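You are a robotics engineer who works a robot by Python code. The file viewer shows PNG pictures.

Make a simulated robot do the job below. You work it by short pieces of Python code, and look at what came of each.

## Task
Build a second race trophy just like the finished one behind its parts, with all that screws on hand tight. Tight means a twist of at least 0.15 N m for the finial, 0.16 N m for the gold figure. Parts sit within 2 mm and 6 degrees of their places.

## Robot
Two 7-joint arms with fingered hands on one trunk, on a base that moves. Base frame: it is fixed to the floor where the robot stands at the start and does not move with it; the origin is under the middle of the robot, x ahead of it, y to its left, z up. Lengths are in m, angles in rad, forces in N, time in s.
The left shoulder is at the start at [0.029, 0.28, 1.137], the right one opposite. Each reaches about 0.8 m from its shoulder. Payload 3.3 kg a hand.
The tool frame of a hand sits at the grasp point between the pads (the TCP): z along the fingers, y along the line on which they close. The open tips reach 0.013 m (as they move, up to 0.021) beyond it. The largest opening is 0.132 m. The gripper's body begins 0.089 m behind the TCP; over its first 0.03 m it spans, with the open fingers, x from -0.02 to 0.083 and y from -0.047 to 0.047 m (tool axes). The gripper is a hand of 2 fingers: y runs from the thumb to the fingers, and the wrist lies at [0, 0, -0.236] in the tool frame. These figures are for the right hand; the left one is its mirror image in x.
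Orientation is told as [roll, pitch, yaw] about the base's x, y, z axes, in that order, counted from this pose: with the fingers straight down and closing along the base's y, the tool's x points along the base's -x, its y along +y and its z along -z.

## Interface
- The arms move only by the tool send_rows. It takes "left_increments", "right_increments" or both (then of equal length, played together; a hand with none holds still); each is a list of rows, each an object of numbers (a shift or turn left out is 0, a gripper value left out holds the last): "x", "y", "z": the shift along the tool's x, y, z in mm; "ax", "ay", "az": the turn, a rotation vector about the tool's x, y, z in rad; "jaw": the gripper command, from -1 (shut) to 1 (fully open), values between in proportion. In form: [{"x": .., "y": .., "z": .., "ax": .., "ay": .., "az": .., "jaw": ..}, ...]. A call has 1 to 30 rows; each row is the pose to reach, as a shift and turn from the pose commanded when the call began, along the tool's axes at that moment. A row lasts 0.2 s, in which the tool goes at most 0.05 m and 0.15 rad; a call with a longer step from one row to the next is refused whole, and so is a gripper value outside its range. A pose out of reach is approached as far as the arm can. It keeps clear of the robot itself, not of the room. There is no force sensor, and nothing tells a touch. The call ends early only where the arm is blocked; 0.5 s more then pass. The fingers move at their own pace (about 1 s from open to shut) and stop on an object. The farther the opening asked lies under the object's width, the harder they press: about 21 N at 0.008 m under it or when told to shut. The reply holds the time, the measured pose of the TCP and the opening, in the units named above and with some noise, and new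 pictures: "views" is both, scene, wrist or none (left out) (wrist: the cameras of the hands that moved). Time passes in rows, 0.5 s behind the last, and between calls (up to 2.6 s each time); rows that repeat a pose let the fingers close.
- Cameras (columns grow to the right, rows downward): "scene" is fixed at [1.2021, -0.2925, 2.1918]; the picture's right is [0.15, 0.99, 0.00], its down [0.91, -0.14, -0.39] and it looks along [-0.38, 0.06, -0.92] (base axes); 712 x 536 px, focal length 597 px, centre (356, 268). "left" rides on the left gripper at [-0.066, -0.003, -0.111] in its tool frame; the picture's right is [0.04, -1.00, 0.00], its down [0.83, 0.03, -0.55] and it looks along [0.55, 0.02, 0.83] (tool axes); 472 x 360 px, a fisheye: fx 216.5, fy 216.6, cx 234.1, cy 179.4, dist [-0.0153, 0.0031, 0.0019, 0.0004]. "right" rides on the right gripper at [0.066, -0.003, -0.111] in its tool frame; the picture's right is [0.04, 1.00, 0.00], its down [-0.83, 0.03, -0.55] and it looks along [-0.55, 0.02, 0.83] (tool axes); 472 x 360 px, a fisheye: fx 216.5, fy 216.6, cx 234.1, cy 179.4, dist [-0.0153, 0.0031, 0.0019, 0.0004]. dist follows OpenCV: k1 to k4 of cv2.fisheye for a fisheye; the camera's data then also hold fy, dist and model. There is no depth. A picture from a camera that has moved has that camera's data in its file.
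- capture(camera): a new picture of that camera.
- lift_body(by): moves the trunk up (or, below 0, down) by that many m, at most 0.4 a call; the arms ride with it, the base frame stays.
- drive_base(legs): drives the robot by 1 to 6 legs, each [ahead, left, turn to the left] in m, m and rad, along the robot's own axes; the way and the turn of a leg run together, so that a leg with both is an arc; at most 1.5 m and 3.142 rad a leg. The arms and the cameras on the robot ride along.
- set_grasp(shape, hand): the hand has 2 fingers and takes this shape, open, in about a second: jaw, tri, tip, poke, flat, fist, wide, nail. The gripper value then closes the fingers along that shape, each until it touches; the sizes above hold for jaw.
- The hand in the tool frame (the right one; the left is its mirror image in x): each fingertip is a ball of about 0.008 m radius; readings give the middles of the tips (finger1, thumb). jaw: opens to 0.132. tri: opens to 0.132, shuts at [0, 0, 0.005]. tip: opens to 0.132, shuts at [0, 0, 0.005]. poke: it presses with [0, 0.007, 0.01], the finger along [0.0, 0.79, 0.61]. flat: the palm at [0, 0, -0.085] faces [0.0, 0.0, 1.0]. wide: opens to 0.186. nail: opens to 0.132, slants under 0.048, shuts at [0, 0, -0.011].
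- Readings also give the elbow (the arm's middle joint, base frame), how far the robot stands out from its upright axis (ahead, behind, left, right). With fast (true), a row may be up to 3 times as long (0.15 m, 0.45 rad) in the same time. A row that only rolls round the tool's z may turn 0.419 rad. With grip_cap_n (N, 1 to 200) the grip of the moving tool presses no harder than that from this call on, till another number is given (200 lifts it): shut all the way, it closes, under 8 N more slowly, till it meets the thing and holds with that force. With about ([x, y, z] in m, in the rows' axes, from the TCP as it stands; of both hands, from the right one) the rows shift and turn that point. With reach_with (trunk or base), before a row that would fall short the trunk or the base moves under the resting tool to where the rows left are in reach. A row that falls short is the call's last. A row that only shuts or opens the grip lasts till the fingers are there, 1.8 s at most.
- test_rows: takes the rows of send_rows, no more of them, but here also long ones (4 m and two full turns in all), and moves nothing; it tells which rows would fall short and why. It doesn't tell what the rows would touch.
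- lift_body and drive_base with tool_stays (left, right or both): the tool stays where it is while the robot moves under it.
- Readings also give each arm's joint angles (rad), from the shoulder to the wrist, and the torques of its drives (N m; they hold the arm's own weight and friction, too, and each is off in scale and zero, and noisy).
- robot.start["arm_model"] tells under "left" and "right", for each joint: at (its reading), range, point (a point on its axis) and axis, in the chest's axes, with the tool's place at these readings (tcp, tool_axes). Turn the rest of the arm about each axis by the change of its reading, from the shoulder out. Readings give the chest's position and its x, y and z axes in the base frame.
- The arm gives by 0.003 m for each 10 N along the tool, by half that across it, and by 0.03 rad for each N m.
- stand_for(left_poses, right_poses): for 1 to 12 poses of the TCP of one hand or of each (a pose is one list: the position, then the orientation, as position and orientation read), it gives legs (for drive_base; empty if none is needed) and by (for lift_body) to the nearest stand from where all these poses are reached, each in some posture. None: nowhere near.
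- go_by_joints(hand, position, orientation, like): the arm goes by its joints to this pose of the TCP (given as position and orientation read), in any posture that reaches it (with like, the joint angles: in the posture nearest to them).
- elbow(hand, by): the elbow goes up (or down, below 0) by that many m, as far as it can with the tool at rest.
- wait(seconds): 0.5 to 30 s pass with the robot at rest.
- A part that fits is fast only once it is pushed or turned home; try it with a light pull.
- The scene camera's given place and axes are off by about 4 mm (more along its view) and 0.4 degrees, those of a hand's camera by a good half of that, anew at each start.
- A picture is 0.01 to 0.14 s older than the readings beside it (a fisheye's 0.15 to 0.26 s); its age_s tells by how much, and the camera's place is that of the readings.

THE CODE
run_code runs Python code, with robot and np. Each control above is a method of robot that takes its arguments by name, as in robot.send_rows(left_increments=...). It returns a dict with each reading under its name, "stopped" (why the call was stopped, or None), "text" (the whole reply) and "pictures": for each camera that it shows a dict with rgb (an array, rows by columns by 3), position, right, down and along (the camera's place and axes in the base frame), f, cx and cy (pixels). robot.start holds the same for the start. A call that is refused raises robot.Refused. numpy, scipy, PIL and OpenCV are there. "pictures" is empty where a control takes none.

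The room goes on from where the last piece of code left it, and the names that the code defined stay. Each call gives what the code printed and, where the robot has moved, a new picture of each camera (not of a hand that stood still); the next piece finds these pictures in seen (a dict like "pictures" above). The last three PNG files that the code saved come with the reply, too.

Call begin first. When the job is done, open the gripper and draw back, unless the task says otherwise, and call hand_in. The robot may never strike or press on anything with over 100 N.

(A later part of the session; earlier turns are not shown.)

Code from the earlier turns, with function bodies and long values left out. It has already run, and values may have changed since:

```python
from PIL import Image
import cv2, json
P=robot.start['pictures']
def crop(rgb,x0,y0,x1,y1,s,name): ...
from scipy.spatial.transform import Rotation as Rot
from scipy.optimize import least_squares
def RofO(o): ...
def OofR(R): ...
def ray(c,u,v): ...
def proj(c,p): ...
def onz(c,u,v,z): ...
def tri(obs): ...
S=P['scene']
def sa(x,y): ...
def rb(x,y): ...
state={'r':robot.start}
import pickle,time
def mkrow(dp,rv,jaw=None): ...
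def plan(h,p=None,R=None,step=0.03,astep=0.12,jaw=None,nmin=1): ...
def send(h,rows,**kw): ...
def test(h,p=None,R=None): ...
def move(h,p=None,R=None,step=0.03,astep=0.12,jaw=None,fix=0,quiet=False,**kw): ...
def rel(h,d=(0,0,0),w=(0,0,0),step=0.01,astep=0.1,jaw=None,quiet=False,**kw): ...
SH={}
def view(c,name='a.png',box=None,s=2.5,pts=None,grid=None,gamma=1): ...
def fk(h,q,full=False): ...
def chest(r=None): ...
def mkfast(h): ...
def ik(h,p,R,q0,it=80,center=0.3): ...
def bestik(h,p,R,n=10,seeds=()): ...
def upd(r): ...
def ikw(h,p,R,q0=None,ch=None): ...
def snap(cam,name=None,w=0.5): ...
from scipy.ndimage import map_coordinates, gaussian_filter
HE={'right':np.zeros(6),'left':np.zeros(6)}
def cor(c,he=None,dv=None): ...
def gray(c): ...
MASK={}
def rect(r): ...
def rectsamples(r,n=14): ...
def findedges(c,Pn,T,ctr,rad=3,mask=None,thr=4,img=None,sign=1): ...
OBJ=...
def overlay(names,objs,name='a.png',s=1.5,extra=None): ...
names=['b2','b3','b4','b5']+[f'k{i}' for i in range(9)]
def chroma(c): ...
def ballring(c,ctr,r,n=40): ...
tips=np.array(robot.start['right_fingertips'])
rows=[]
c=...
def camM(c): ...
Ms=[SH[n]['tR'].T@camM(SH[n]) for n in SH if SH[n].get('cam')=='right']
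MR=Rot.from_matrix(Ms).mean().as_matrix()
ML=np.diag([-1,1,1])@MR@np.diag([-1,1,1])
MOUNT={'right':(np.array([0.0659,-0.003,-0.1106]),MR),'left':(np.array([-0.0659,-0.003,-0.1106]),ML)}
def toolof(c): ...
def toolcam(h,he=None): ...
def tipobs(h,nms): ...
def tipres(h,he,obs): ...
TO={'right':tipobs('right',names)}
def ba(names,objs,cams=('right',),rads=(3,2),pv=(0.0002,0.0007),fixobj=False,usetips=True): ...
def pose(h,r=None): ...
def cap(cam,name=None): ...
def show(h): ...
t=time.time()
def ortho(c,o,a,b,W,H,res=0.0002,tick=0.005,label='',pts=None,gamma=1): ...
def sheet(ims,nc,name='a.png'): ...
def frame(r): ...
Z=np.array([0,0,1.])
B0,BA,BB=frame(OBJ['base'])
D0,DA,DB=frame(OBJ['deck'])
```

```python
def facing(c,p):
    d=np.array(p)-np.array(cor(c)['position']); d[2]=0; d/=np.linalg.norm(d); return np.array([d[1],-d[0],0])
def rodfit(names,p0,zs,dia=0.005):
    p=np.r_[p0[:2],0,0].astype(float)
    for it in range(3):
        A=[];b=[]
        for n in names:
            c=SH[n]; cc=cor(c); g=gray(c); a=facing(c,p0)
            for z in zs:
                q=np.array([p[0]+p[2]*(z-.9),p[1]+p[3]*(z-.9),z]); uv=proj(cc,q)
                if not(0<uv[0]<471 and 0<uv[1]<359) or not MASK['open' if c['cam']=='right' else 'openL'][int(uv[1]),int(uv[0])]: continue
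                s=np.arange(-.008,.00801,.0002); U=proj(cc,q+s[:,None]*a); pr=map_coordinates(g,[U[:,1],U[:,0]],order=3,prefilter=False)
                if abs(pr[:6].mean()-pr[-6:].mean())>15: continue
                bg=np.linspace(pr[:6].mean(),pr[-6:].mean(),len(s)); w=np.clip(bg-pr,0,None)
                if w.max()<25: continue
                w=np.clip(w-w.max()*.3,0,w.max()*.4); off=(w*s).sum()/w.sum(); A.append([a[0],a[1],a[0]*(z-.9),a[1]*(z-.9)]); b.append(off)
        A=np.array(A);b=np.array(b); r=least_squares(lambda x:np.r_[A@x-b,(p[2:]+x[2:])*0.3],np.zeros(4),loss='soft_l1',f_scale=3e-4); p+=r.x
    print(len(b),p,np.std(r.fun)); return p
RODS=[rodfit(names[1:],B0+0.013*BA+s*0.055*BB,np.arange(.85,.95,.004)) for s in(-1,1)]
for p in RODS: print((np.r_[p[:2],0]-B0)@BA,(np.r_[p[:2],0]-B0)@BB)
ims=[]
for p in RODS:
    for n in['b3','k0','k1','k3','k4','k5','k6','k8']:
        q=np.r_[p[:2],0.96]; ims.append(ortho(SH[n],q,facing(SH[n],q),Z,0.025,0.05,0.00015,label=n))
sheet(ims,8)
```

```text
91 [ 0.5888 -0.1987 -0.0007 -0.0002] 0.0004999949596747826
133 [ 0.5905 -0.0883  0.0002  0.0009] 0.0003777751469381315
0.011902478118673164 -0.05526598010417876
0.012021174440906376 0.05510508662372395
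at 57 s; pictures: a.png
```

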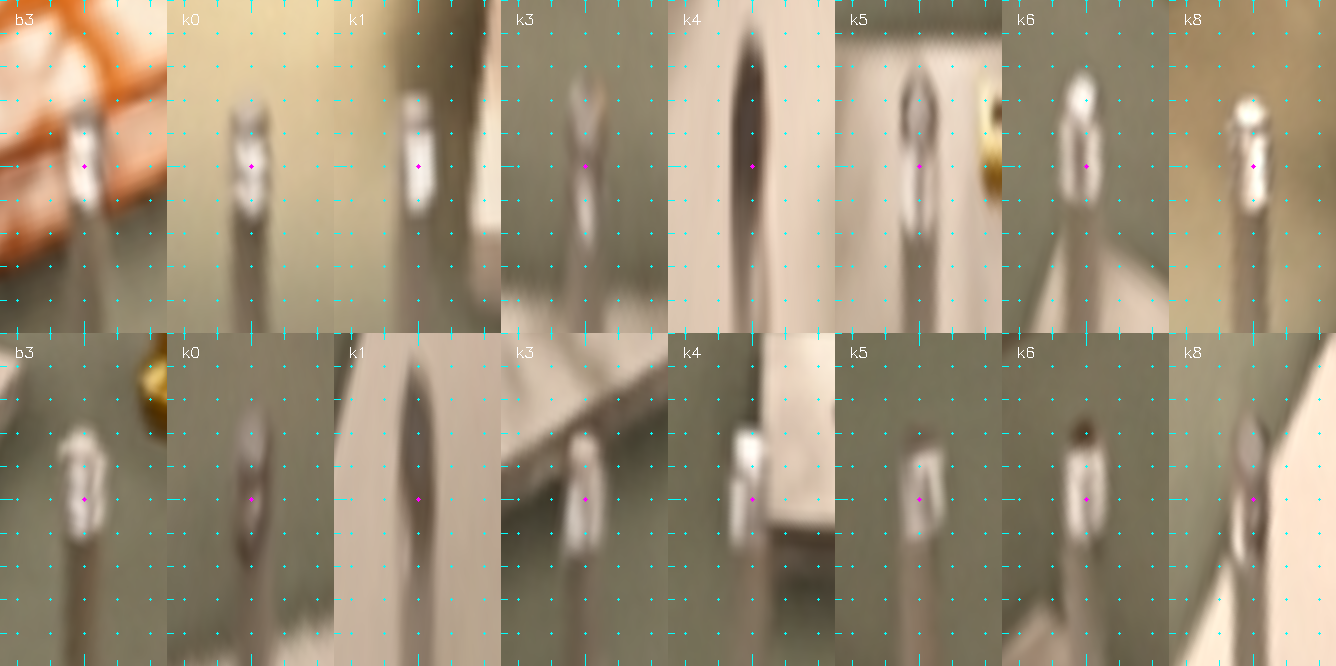

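```python
for z in(0.5,0.6,0.7,0.8,0.9): print(z,onz(S,352,123,z),onz(S,437,113,z),onz(S,395,122,z),'|',onz(S,343,179,z),onz(S,439,167,z),onz(S,395,177,z))
print(tri([(S,52,492),(cor(SH['m1']),94,161)]))
move('right',[0.56,-0.2,1.14],RofO([0,0,0]))
r=upd(robot.drive_base(legs=[[0.04,-0.06,0]])); print(r['robot x, y, heading'],r['chest position'])
for p,o in[([0.69,-0.42,1.12],[0,0,0]),([0.70,-0.42,1.0],[0,0,0]),([0.70,-0.44,0.93],[0,0,1.57]),([0.69,-0.44,0.85],[0,0,1.57]),([0.69,-0.44,0.85],[0,0,-1.57])]:
  for dz in(0,-0.1,-0.15):
    cp,cR=chest(); q,e,m,el=ikw('right',p,RofO(o),ch=(cp+[0,0,dz],cR)); print(p,dz,np.round(q,2),round(e,4),round(m,2),el)
```

```text
0.5 [-0.0383 -0.1179  0.5   ] [-0.0355  0.1783  0.5   ] [-0.0203  0.0284  0.5   ] | [ 0.1769 -0.1798  0.5   ] [0.1791 0.1408 0.5   ] [ 0.195  -0.0099  0.5   ]
0.6 [ 0.035  -0.1282  0.6   ] [0.0376 0.1505 0.6   ] [0.052  0.0095 0.6   ] | [ 0.2375 -0.1865  0.6   ] [0.2395 0.1152 0.6   ] [ 0.2545 -0.0266  0.6   ]
0.7 [ 0.1083 -0.1385  0.7   ] [0.1108 0.1227 0.7   ] [ 0.1242 -0.0095  0.7   ] | [ 0.2981 -0.1932  0.7   ] [0.3    0.0896 0.7   ] [ 0.3141 -0.0433  0.7   ]
0.8 [ 0.1816 -0.1488  0.8   ] [0.1839 0.0948 0.8   ] [ 0.1965 -0.0285  0.8   ] | [ 0.3587 -0.1998  0.8   ] [0.3605 0.064  0.8   ] [ 0.3736 -0.06    0.8   ]
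0.9 [ 0.255  -0.1592  0.9   ] [0.2571 0.067  0.9   ] [ 0.2687 -0.0474  0.9   ] | [ 0.4193 -0.2065  0.9   ] [0.4209 0.0384 0.9   ] [ 0.4331 -0.0767  0.9   ]
(array([ 0.9631, -1.2962,  0.0257]), array([ 1.257 ,  0.6891, -3.0971, -0.6213]))
right t 59.4 p [ 0.5571 -0.2014  1.139 ] o [ 0.0047 -0.0038  0.0005] w 0.1319 q [ 2.01  0.46 -1.99  2.02 -1.2   0.25  1.53]
[0.2519, -0.0598, -0.0] [0.2558, -0.0615, 1.4014]
[0.69, -0.42, 1.12] 0 [ 1.92  0.67 -2.12  1.45 -1.27  0.31  0.75] 0.0 0.2 [ 0.5068 -0.5011  1.471 ]
[0.69, -0.42, 1.12] -0.1 [ 2.21  0.58 -2.28  1.42 -1.34  0.56  0.72] 0.0 0.13 [ 0.4882 -0.4817  1.44  ]
[0.69, -0.42, 1.12] -0.15 [ 2.33  0.5  -2.38  1.34 -1.37  0.72  0.64] 0.0 0.09 [ 0.4786 -0.4616  1.4206]
[0.7, -0.42, 1.0] 0 [ 1.51  0.62 -1.93  1.19 -1.19  0.1   0.59] 0.0 0.28 [ 0.524  -0.4874  1.3775]
[0.7, -0.42, 1.0] -0.1 [ 1.84  0.64 -2.1   1.36 -1.26  0.28  0.71] 0.0 0.21 [ 0.5154 -0.4943  1.3548]
[0.7, -0.42, 1.0] -0.15 [ 2.    0.62 -2.17  1.39 -1.29  0.4   0.72] 0.0 0.18 [ 0.5078 -0.4895  1.341 ]
[0.7, -0.44, 0.93] 0 [ 1.28  0.56 -1.78  0.89 -1.13  0.03 -1.21] 0.0 0.34 [ 0.5206 -0.4717  1.3207]
[0.7, -0.44, 0.93] -0.1 [ 1.61  0.67 -1.98  1.23 -1.21  0.16 -0.99] 0.0 0.25 [ 0.5174 -0.4999  1.3001]
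[0.7, -0.44, 0.93] -0.15 [ 1.78  0.68 -2.07  1.31 -1.25  0.25 -0.94] 0.0 0.21 [ 0.5128 -0.5028  1.2882]
[0.69, -0.44, 0.85] 0 [ 1.08  0.34 -1.82  0.41 -0.97  0.17 -1.39] 0.0 0.38 [ 0.5189 -0.412   1.262 ]
[0.69, -0.44, 0.85] -0.1 [ 1.34  0.64 -1.82  1.07 -1.14  0.02 -1.11] 0.0 0.32 [ 0.5144 -0.4915  1.2385]
[0.69, -0.44, 0.85] -0.15 [ 1.51  0.69 -1.92  1.23 -1.19  0.08 -1.01] 0.0 0.28 [ 0.5132 -0.5044  1.2282]
[0.69, -0.44, 0.85] 0 [ 1.08  0.34 -1.8   0.39 -0.98  0.16  1.73] 0.0 0.35 [ 0.519  -0.4098  1.261 ]
[0.69, -0.44, 0.85] -0.1 [ 1.32  0.64 -1.76  1.06 -1.17 -0.01  2.  ] 0.0 0.3 [ 0.5132 -0.4918  1.2346]
[0.69, -0.44, 0.85] -0.15 [ 1.49  0.69 -1.88  1.22 -1.21  0.06  2.12] 0.0 0.25 [ 0.5125 -0.5049  1.2246]
at 61 s; pictures: scene, right, left
```

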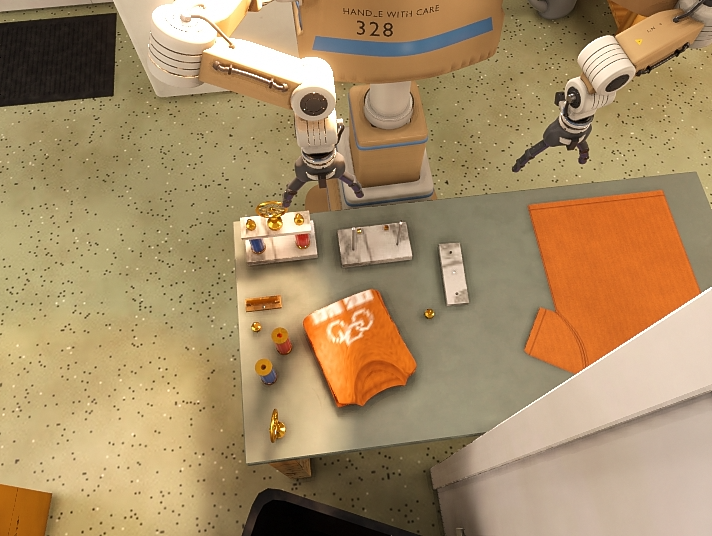

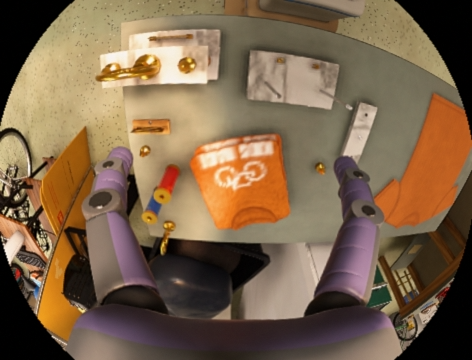

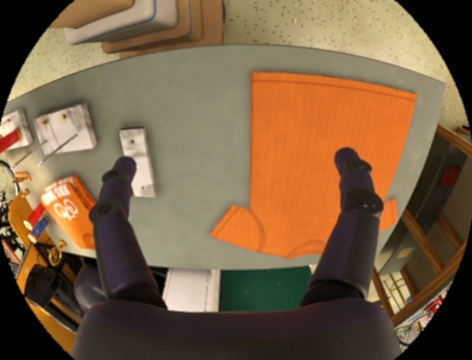

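```python
ims=[]
for i,(p,o) in enumerate([([0.60,-0.38,1.15],[0,0,0]),([0.69,-0.42,1.14],[0,0,0]),([0.71,-0.43,1.0],[0,0,0]),([0.71,-0.47,0.99],[0,0,0.8]),([0.71,-0.46,0.98],[0,0,1.57]),([0.72,-0.44,0.99],[0,0,2.5])]):
    r=move('right',p,RofO(o))
    if r.get('stopped'): break
    c=snap('right',f'p{i}'); ims.append(view(c,None,s=1.1))
sheet(ims,3)
view(SH['p0'],'b.png',(120,20,350,200),5)
view(SH['p4'],'c.png',(60,60,350,260),4)
```

```text
right t 62.8 p [ 0.5987 -0.3761  1.1514] o [-0.0008 -0.0027  0.0038] w 0.1319 q [ 2.12  0.8  -2.1   2.05 -1.29  0.26  1.18]
right t 64.5 p [ 0.6896 -0.4228  1.1397] o [ 0.0028  0.0046 -0.0065] w 0.1319 q [ 2.    0.66 -2.19  1.46 -1.26  0.38  0.76]
right t 66.4 p [ 0.7094 -0.4307  0.9993] o [0.0012 0.0006 0.0005] w 0.1319 q [ 1.58  0.58 -2.12  1.14 -1.06  0.22  0.61]
right t 68.6 p [ 0.7095 -0.469   0.9907] o [ 0.0037 -0.0037  0.8021] w 0.1319 q [ 1.61  0.61 -2.24  1.09 -0.99  0.31 -0.24]
right t 71.1 p [ 0.7111 -0.4593  0.9799] o [-0.0019  0.0024  1.5734] w 0.1319 q [ 1.57  0.6  -2.18  1.07 -1.02  0.27 -1.02]
right t 73.6 p [ 0.72   -0.4406  0.9901] o [0.0008 0.0007 2.4997] w 0.1319 q [ 1.6   0.54 -2.2   1.07 -1.02  0.3  -1.89]
at 74 s; pictures: scene, right, a.png, b.png, c.png
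```

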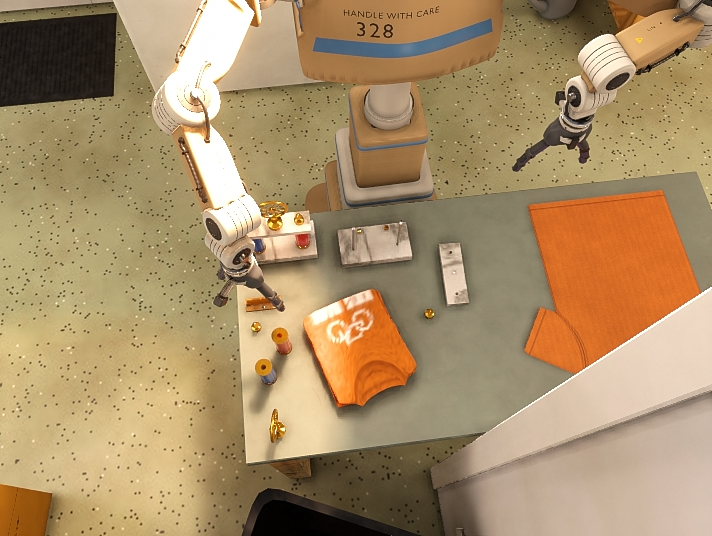

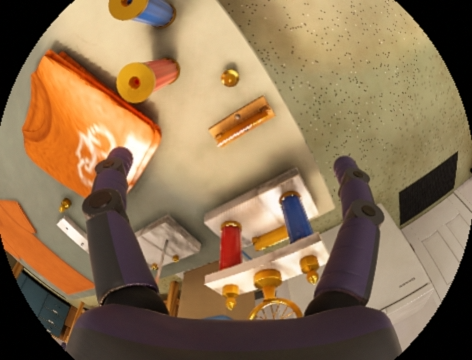

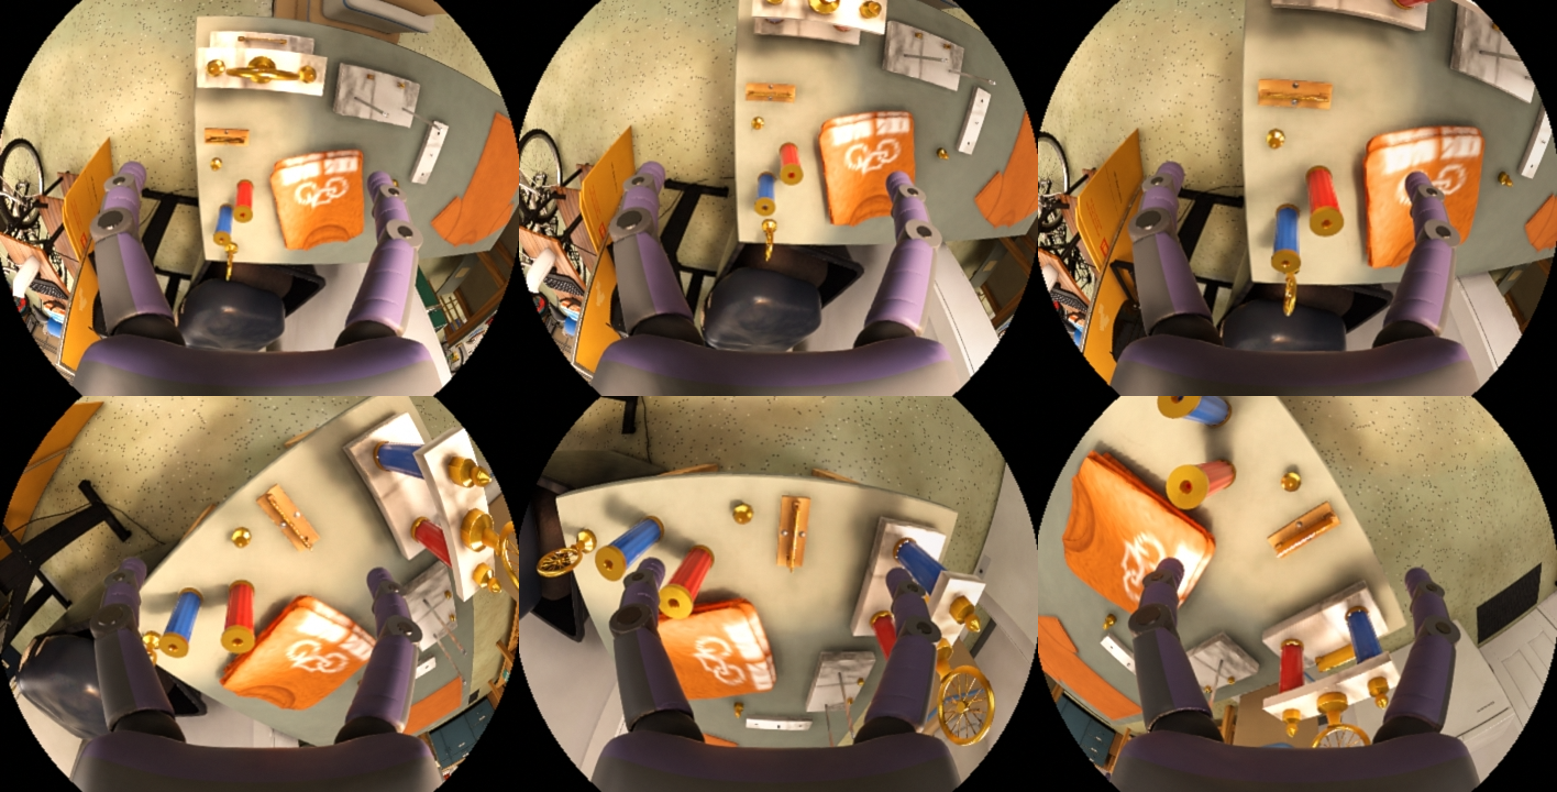

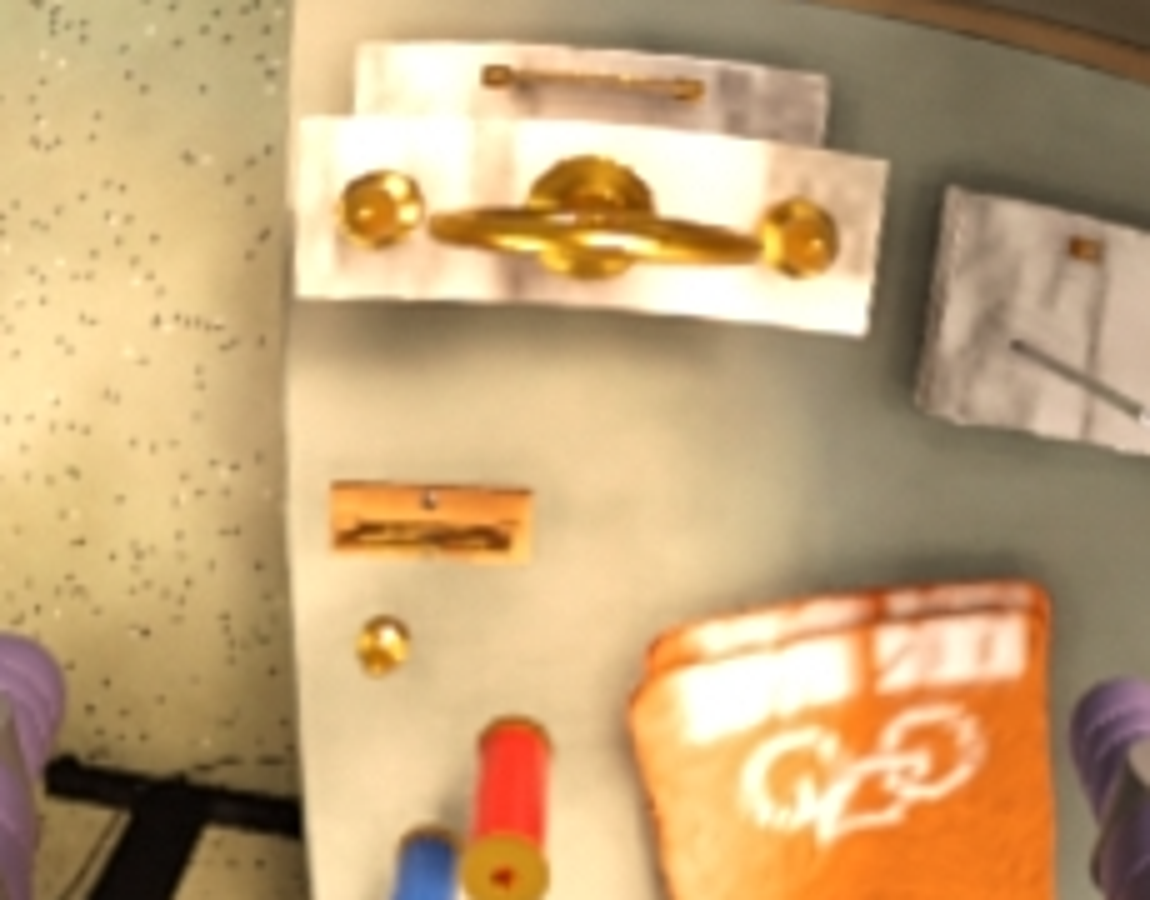

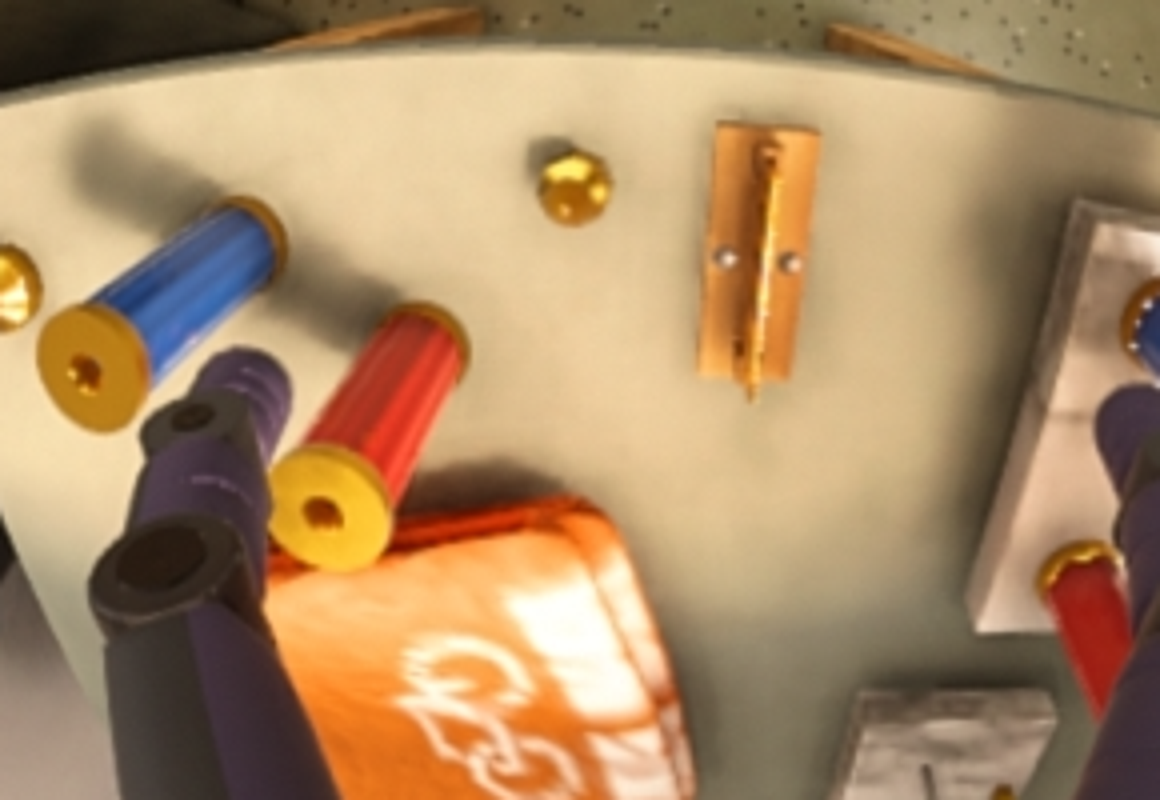

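```python
def J(w): return float(np.clip(w/0.066-1,-1,1))
move('right',[0.70,-0.45,0.98],RofO([0,0,1.57]),jaw=J(0.06))
r=upd(robot.lift_body(by=-0.09,tool_stays='right')); print(r['chest position'],r['left_position']); show('right')
ims=[]
for i,(p,o) in enumerate([([0.688,-0.44,0.90],[0,0,1.57]),([0.688,-0.45,0.90],[0,0,2.6]),([0.70,-0.44,0.90],[0,0,0.6])]):
    r=move('right',p,RofO(o))
    if r.get('stopped'): break
    c=snap('right',f'n{i}'); view(c,'abc'[i]+'.png',(110,40,360,260),4.5,grid=20)
```

```text
right t 76.1 p [ 0.7002 -0.449   0.9784] o [-0.0015  0.0028  1.5698] w 0.0508 q [ 1.48  0.65 -1.95  1.12 -1.14  0.12 -1.06]
[0.255, -0.0594, 1.3088] [0.5505, 0.2405, 0.9895]
right t 78.2 p [ 0.6986 -0.4497  0.9793] o [-0.0009  0.0034  1.5725] w 0.0593 q [ 1.69  0.72 -1.9   1.27 -1.35  0.15 -1.02]
right t 79.3 p [ 0.6882 -0.4395  0.8963] o [ 0.0041 -0.0038  1.5714] w 0.0593 q [ 1.52  0.69 -1.96  1.24 -1.15  0.1  -0.99]
right t 81.9 p [ 0.6892 -0.4495  0.9029] o [-0.0079  0.0039  2.6019] w 0.0593 q [ 1.65  0.67 -2.21  1.3  -0.99  0.2  -1.93]
right t 86.2 p [ 0.6997 -0.4407  0.9012] o [-0.0001  0.0088  0.5942] w 0.0593 q [ 1.43  0.66 -1.75  1.11 -1.28  0.01 -0.13]
at 87 s; pictures: scene, right, left, a.png, b.png, c.png
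```

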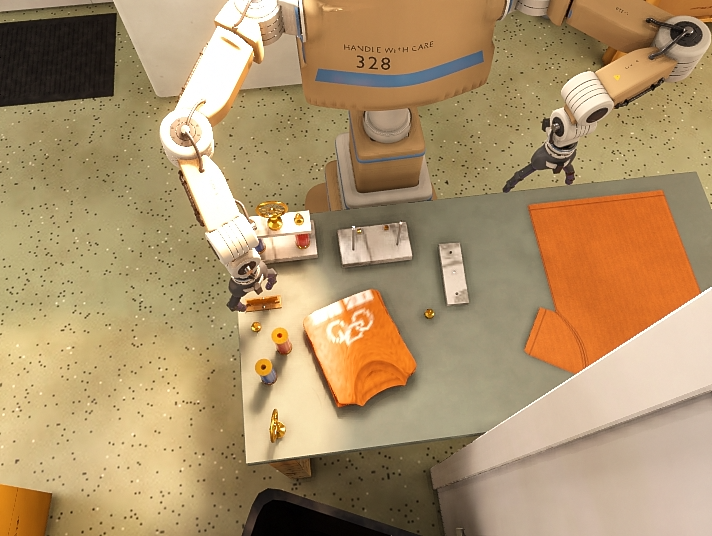

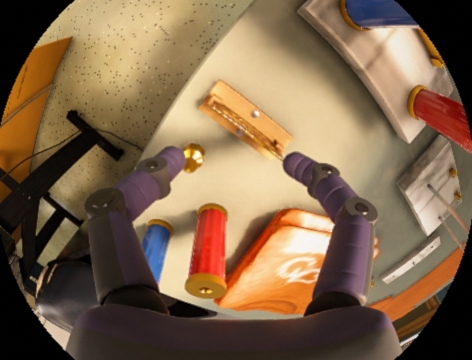

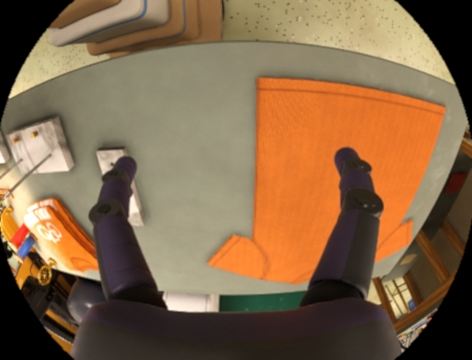

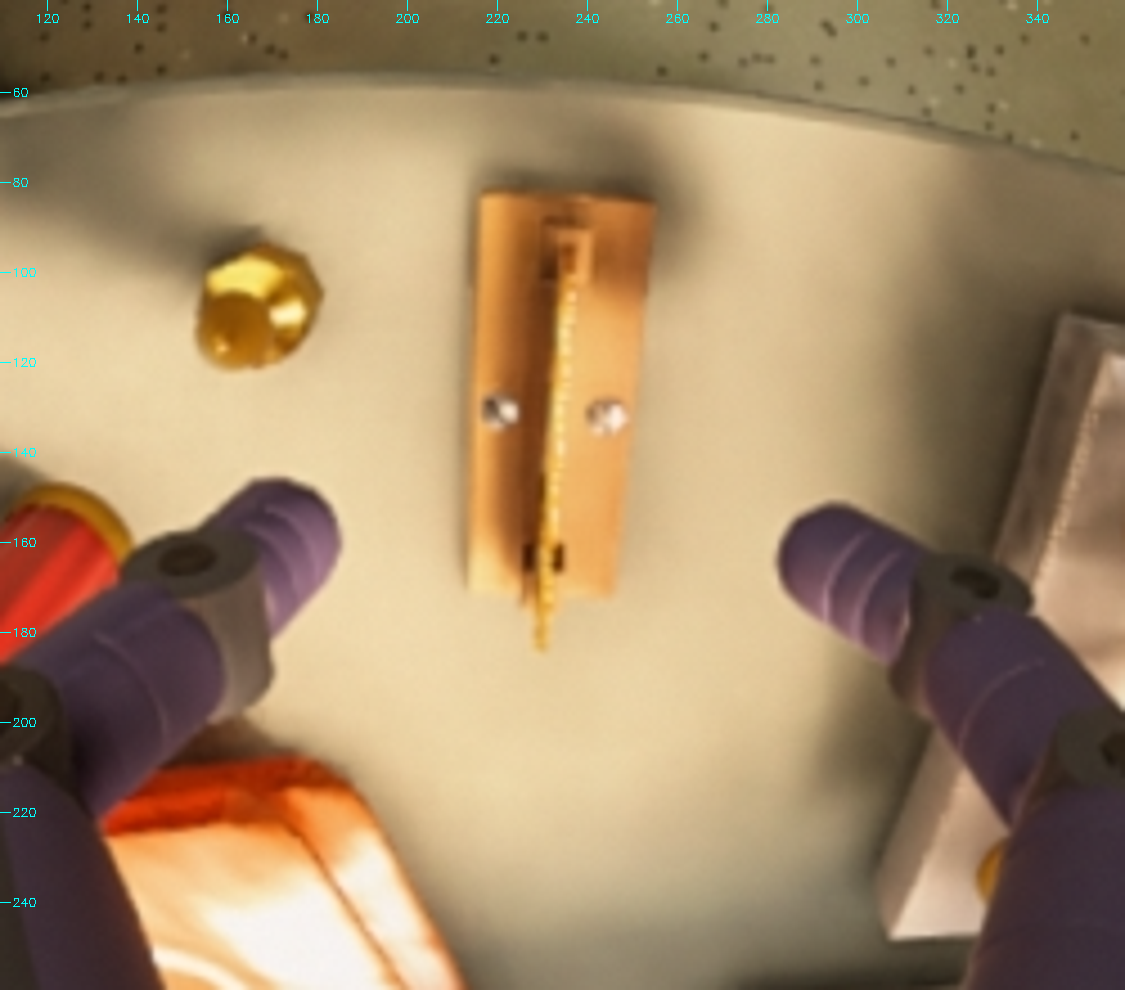

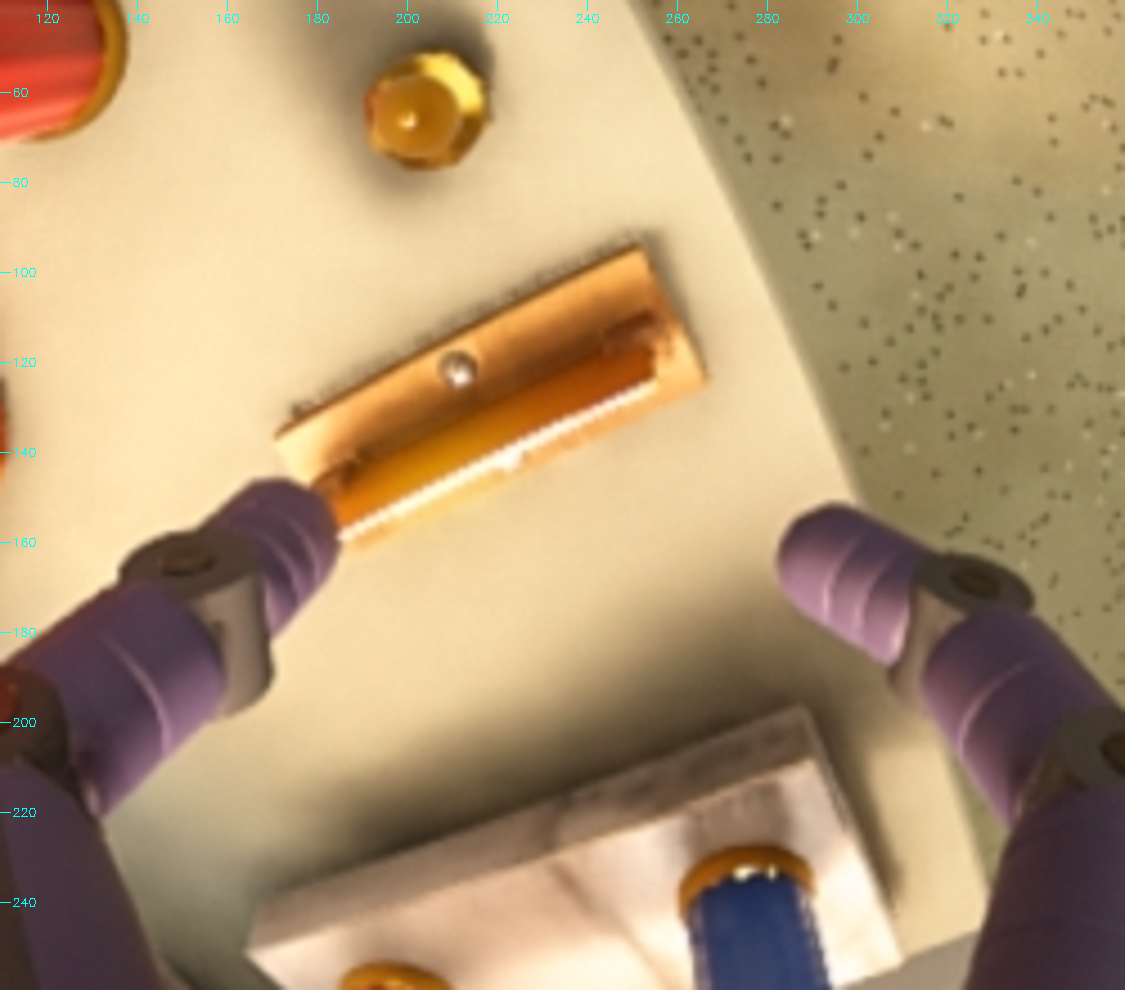

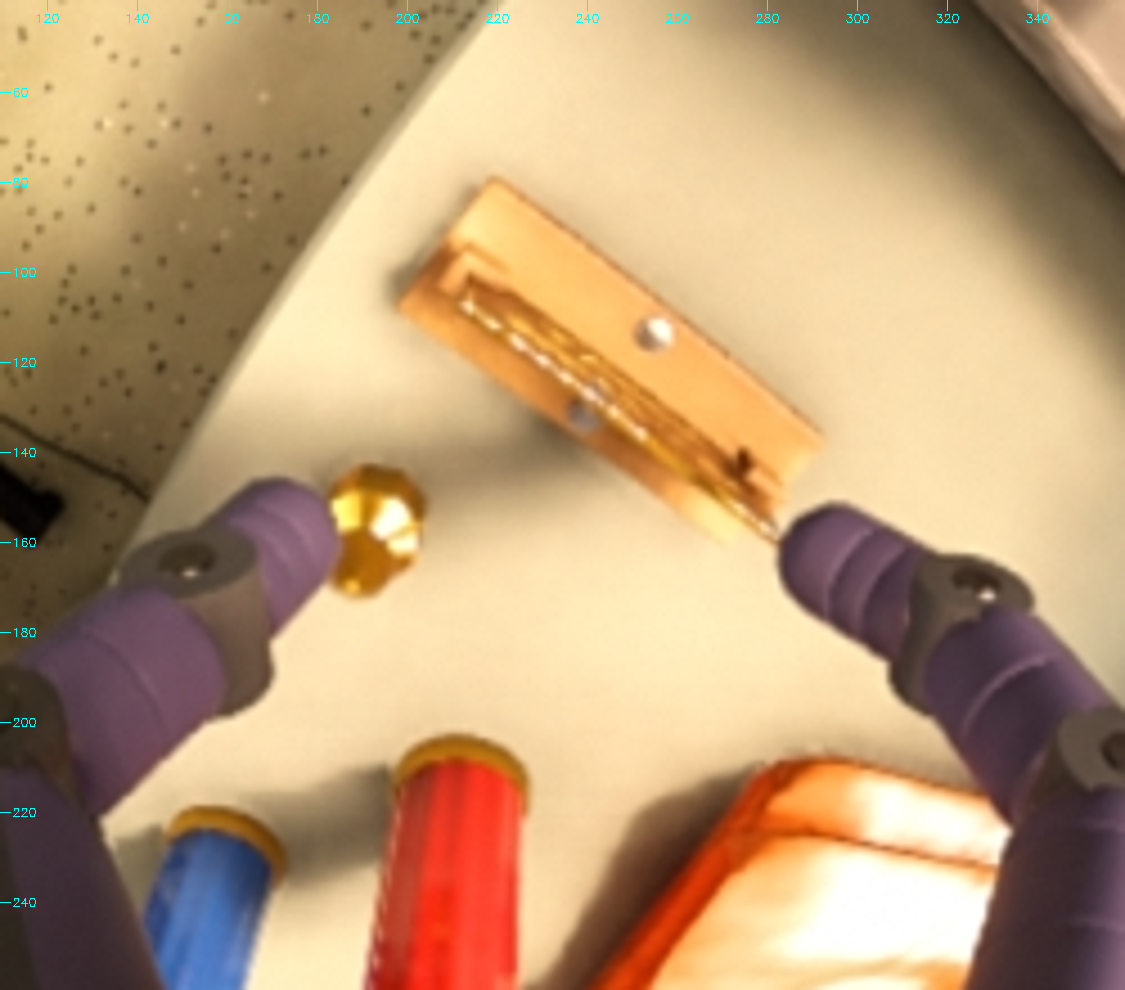

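```python
C=lambda n:cor(SH[n])
pa,e=tri([(C('n0'),235.9,101.5),(C('n1'),255,125.2),(C('n2'),211.8,106.5)]); print(pa,e)
pb,e=tri([(C('n0'),229.7,183.6),(C('n1'),184.5,159.2),(C('n2'),283,158.5)]); print(pb,e)
print(tri([(C('n0'),216.2,82.7),(C('n1'),251.5,94.6),(C('n2'),197.8,107.5)]))
ft,e=tri([(C('n0'),158.7,116.7),(C('n1'),200.2,66.2)]); print('finial tip',ft,e)
pm=(pa+pb)/2; pd=(pb-pa); print(pm,np.linalg.norm(pd),np.arctan2(pd[1],pd[0]))
pd[2]=0; pd/=np.linalg.norm(pd); pn=np.cross(pd,Z)
sheet([ortho(SH[n],pm,-pd,pn,0.1,0.03,0.00014,label=n) for n in['n0','n1','n2','p4']],2,'a.png')
sheet([ortho(SH[n],pm-0.015*Z,-pd,Z,0.1,0.06,0.00014,label=n) for n in['m3','n1','p0','p5']],2,'b.png')
o,e=tri([(C('m2b'),194.5,171.5),(C('m3'),131,173)]);print(o,e)
o2,e=tri([(C('m2b'),276,175),(C('m3'),198,175)]);print(o2,e)
```

```text
[ 0.6894 -0.4678  0.8568] [-1.3652  0.2556  0.9579  0.1945  0.8424 -0.4893]
[ 0.6905 -0.3997  0.8569] [-0.3008 -1.1548 -2.7074  2.5531 -1.8635 -1.6434]
(array([ 0.7055, -0.4756,  0.8247]), array([-1.0755,  0.8003,  0.916 , -0.1583,  0.5352, -0.7124]))
finial tip [ 0.7489 -0.4524  0.8451] [ 0.1338  0.2537  0.1434 -0.2257]
[ 0.69   -0.4338  0.8568] 0.06813246897936734 1.554369561039011
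[ 0.5059 -0.4092  0.8718] [-0.0053 -0.179   0.0084  0.2164]
[ 0.509  -0.3361  0.8687] [-0.0074 -0.504   0.0108  0.5625]
at 87 s; pictures: a.png, b.png
```

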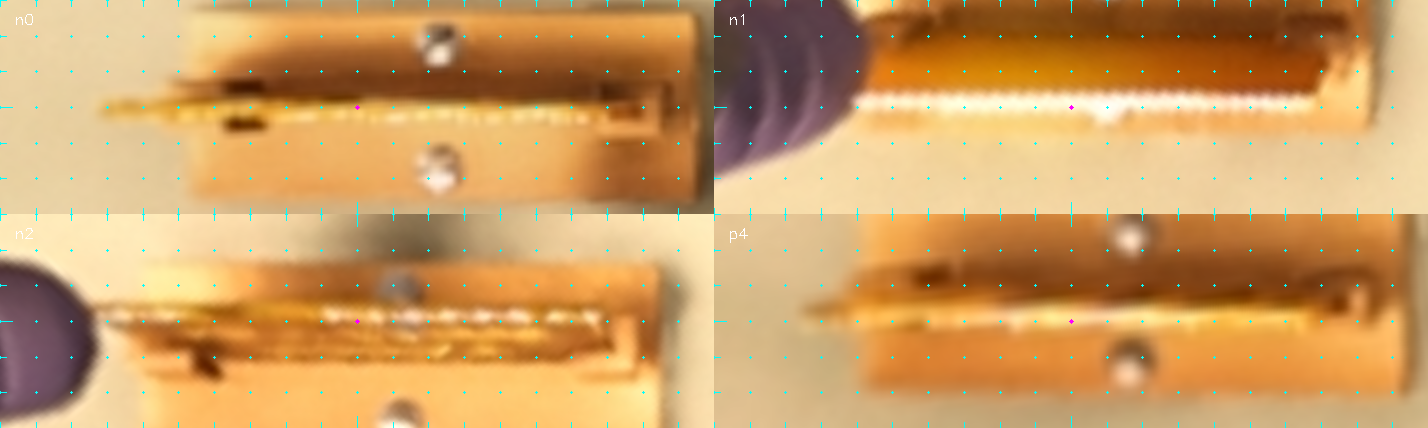

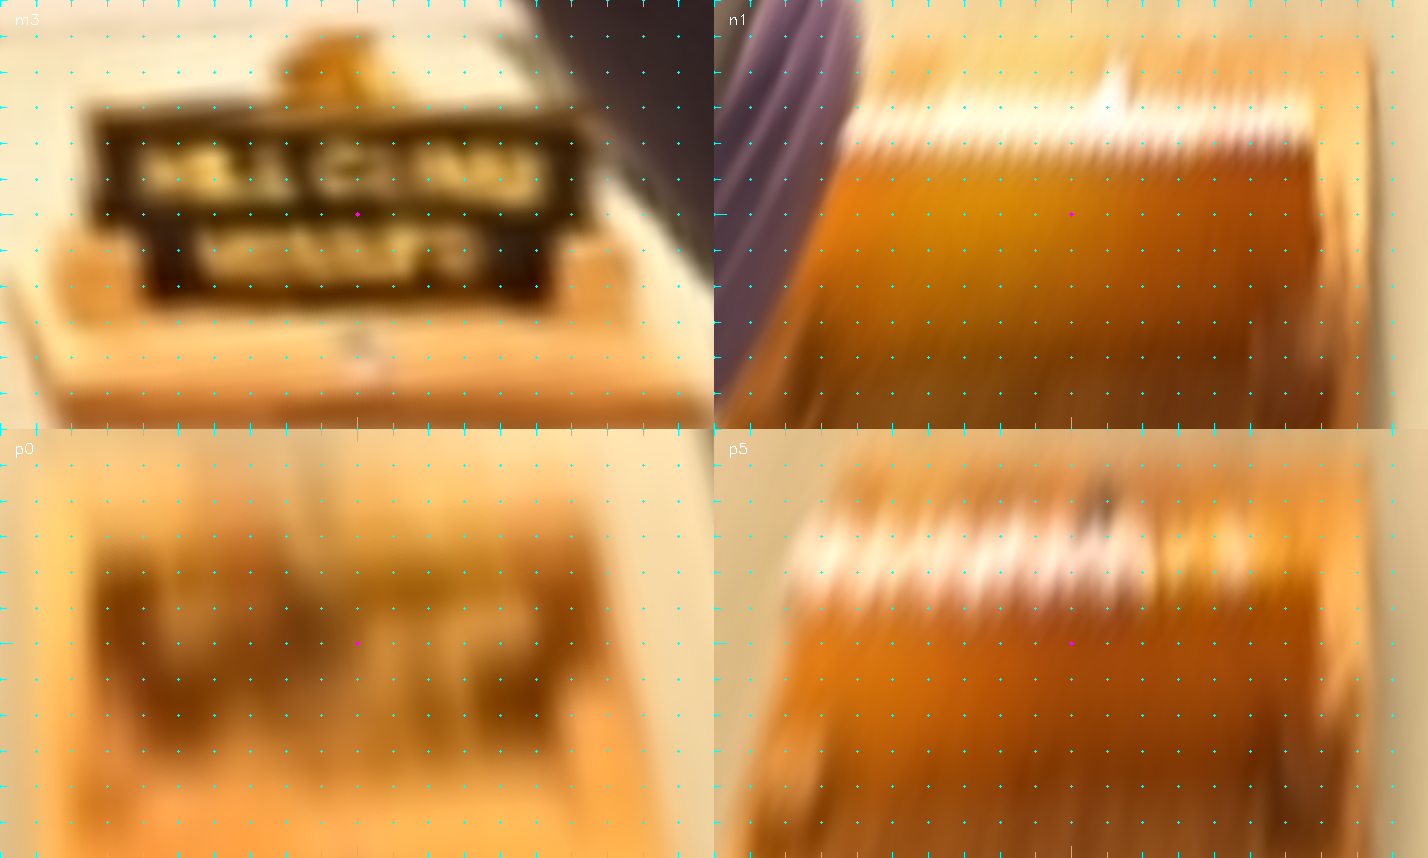

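```python
print(tri([(C('n0'),220.6,130.6),(C('n1'),211.3,121.6),(C('n2'),238.8,131.2)]))
print(tri([(C('n0'),244.3,132.0),(C('n2'),255.1,113.4),(C('n1'),222.6,141.3)]))
print(tri([(C('n0'),216.2,82.9),(C('n1'),251.5,94.6),(C('n2'),197.8,107.5)]))
print(tri([(C('n0'),255.2,85),(C('n1'),266.8,123.5),(C('n2'),219.2,79)]))
# table height: base's side face and table front edge
sheet([ortho(SH[n],B0-0.048*BA-0.01*Z,-BB,Z,0.2,0.05,0.00015,label=n) for n in['b1','b4']]+[ortho(SH['k4'],D0-0.0262*DA-0.01*Z,-DB,Z,0.2,0.05,0.00015)]+[ortho(SH['k7'],D0-0.0262*DA-0.01*Z,-DB,Z,0.2,0.05,0.00015)],1,'a.png')
sheet([ortho(SH[n],[0.69,-0.433,0.8555],-pd,pn,0.1,0.02,0.00014,label=n) for n in['n0','n1','n2','p4','p2','p3','p5','p1']],2,'b.png')
```

```text
(array([ 0.7011, -0.4334,  0.8281]), array([-1.4997,  1.0622,  1.2614, -0.3167,  0.8343, -0.8208]))
(array([ 0.6796, -0.4325,  0.8276]), array([-0.7904,  1.3261,  0.3095, -0.7406,  0.9817, -0.6411]))
(array([ 0.7055, -0.4755,  0.8248]), array([-1.079 ,  0.6827,  0.8773, -0.0979,  0.5675, -0.6534]))
(array([ 0.6738, -0.4752,  0.8232]), array([-1.7864,  0.2808,  0.5438,  0.6501,  0.4616, -1.0436]))
at 87 s; pictures: a.png, b.png
```

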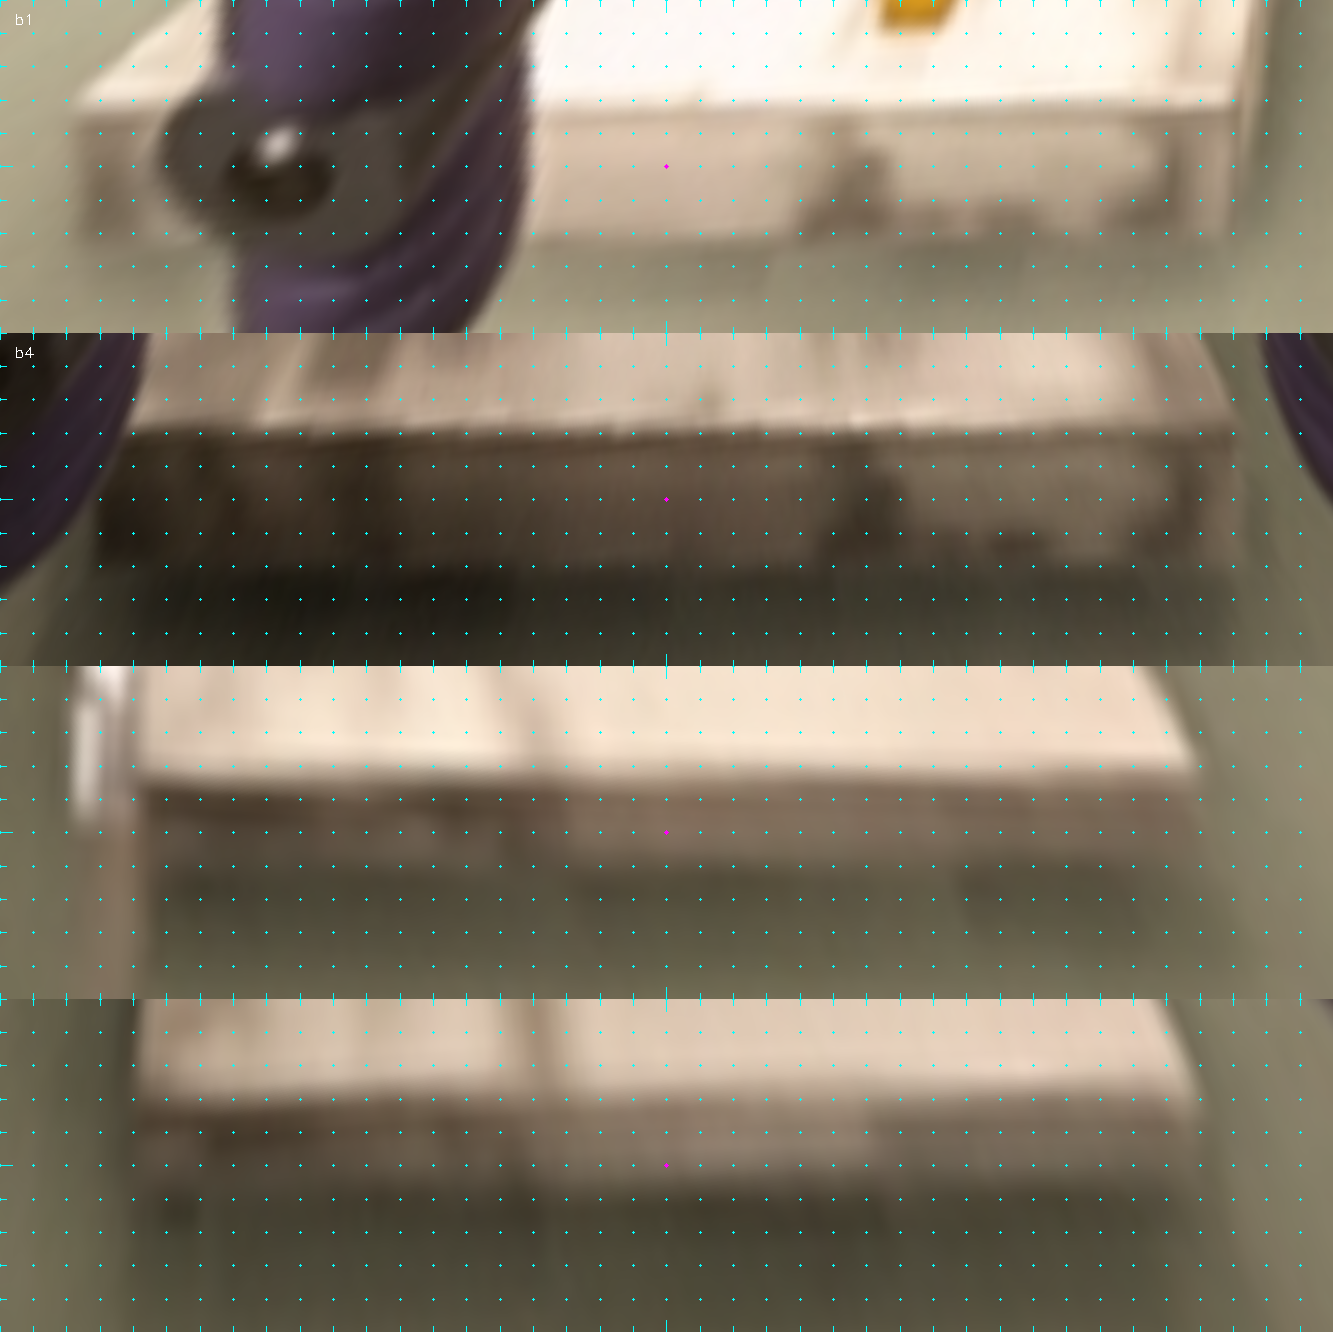

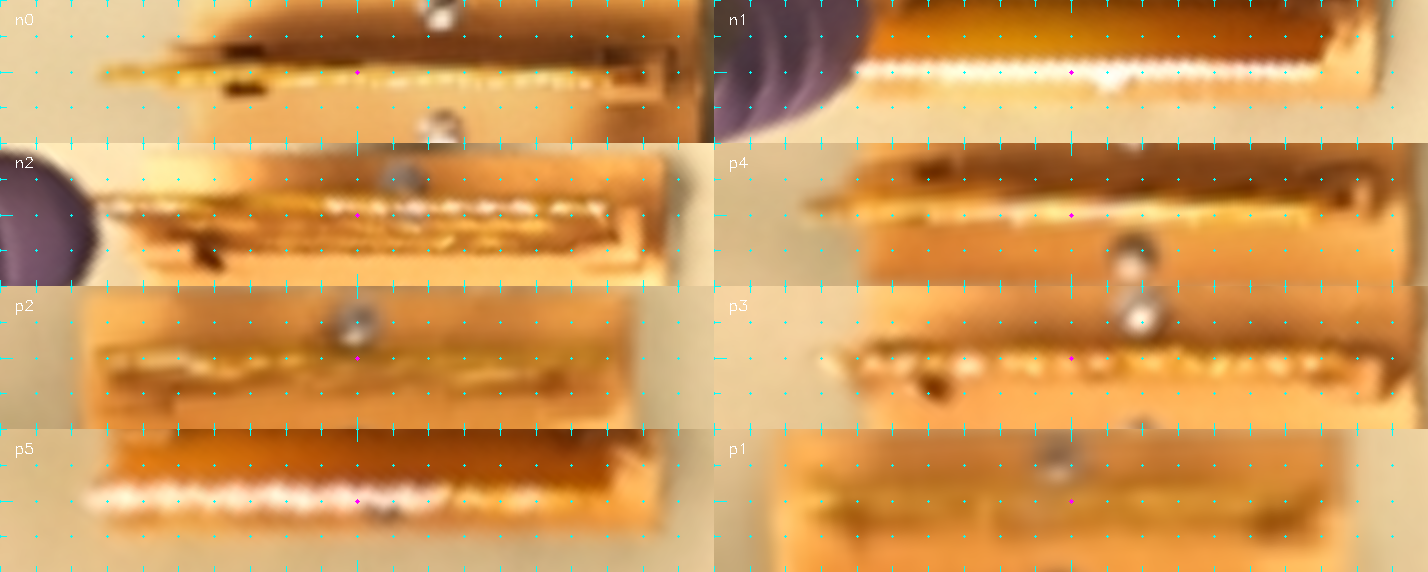

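```python
ZT=0.8215
def err(h,p,R):
    p0,Rc=pose(h); return np.asarray(p)-p0,Rot.from_matrix(R@Rc.T).as_rotvec(),Rc
def goto(h,p,R,tol=0.0004,atol=0.004,n=4,step=0.02,jaw=None,**kw):
    r=move(h,p,R,step=step,jaw=jaw,quiet=True,**kw)
    for i in range(n):
        if r.get('stopped'): break
        d,w,Rc=err(h,p,R)
        if np.linalg.norm(d)<tol and np.linalg.norm(w)<atol: break
        r=send(h,[mkrow(Rc.T@d,Rc.T@w)]*2)
    show(h); return r
PL=np.array([0.6900,-0.4322,0.8555]); Rp=RofO([0,0,1.554])
goto('right',PL+[0,0,0.022],Rp,jaw=J(0.03))
c=snap('right','n3'); view(cor(c),'a.png',(150,60,320,240),6,pts=[PL+s*pd*0.0355 for s in(-1,0,1)]+[c['tp']-0.022*Z],grid=20); show('right')
print(state['r']['right_fingertips'])
```

```text
right t 91.0 p [ 0.6892 -0.4316  0.8776] o [ 0.0022 -0.0078  1.5503] w 0.0302 q [ 1.45  0.66 -1.93  1.19 -1.13  0.07 -0.99]
right t 91.5 p [ 0.6892 -0.4316  0.8775] o [ 0.0024 -0.0075  1.55  ] w 0.0302 q [ 1.45  0.66 -1.93  1.19 -1.13  0.07 -0.99]
[[0.0005, 0.0218, 0.005], [-0.0003, -0.0226, 0.0039]]
at 92 s; pictures: scene, right, a.png
```

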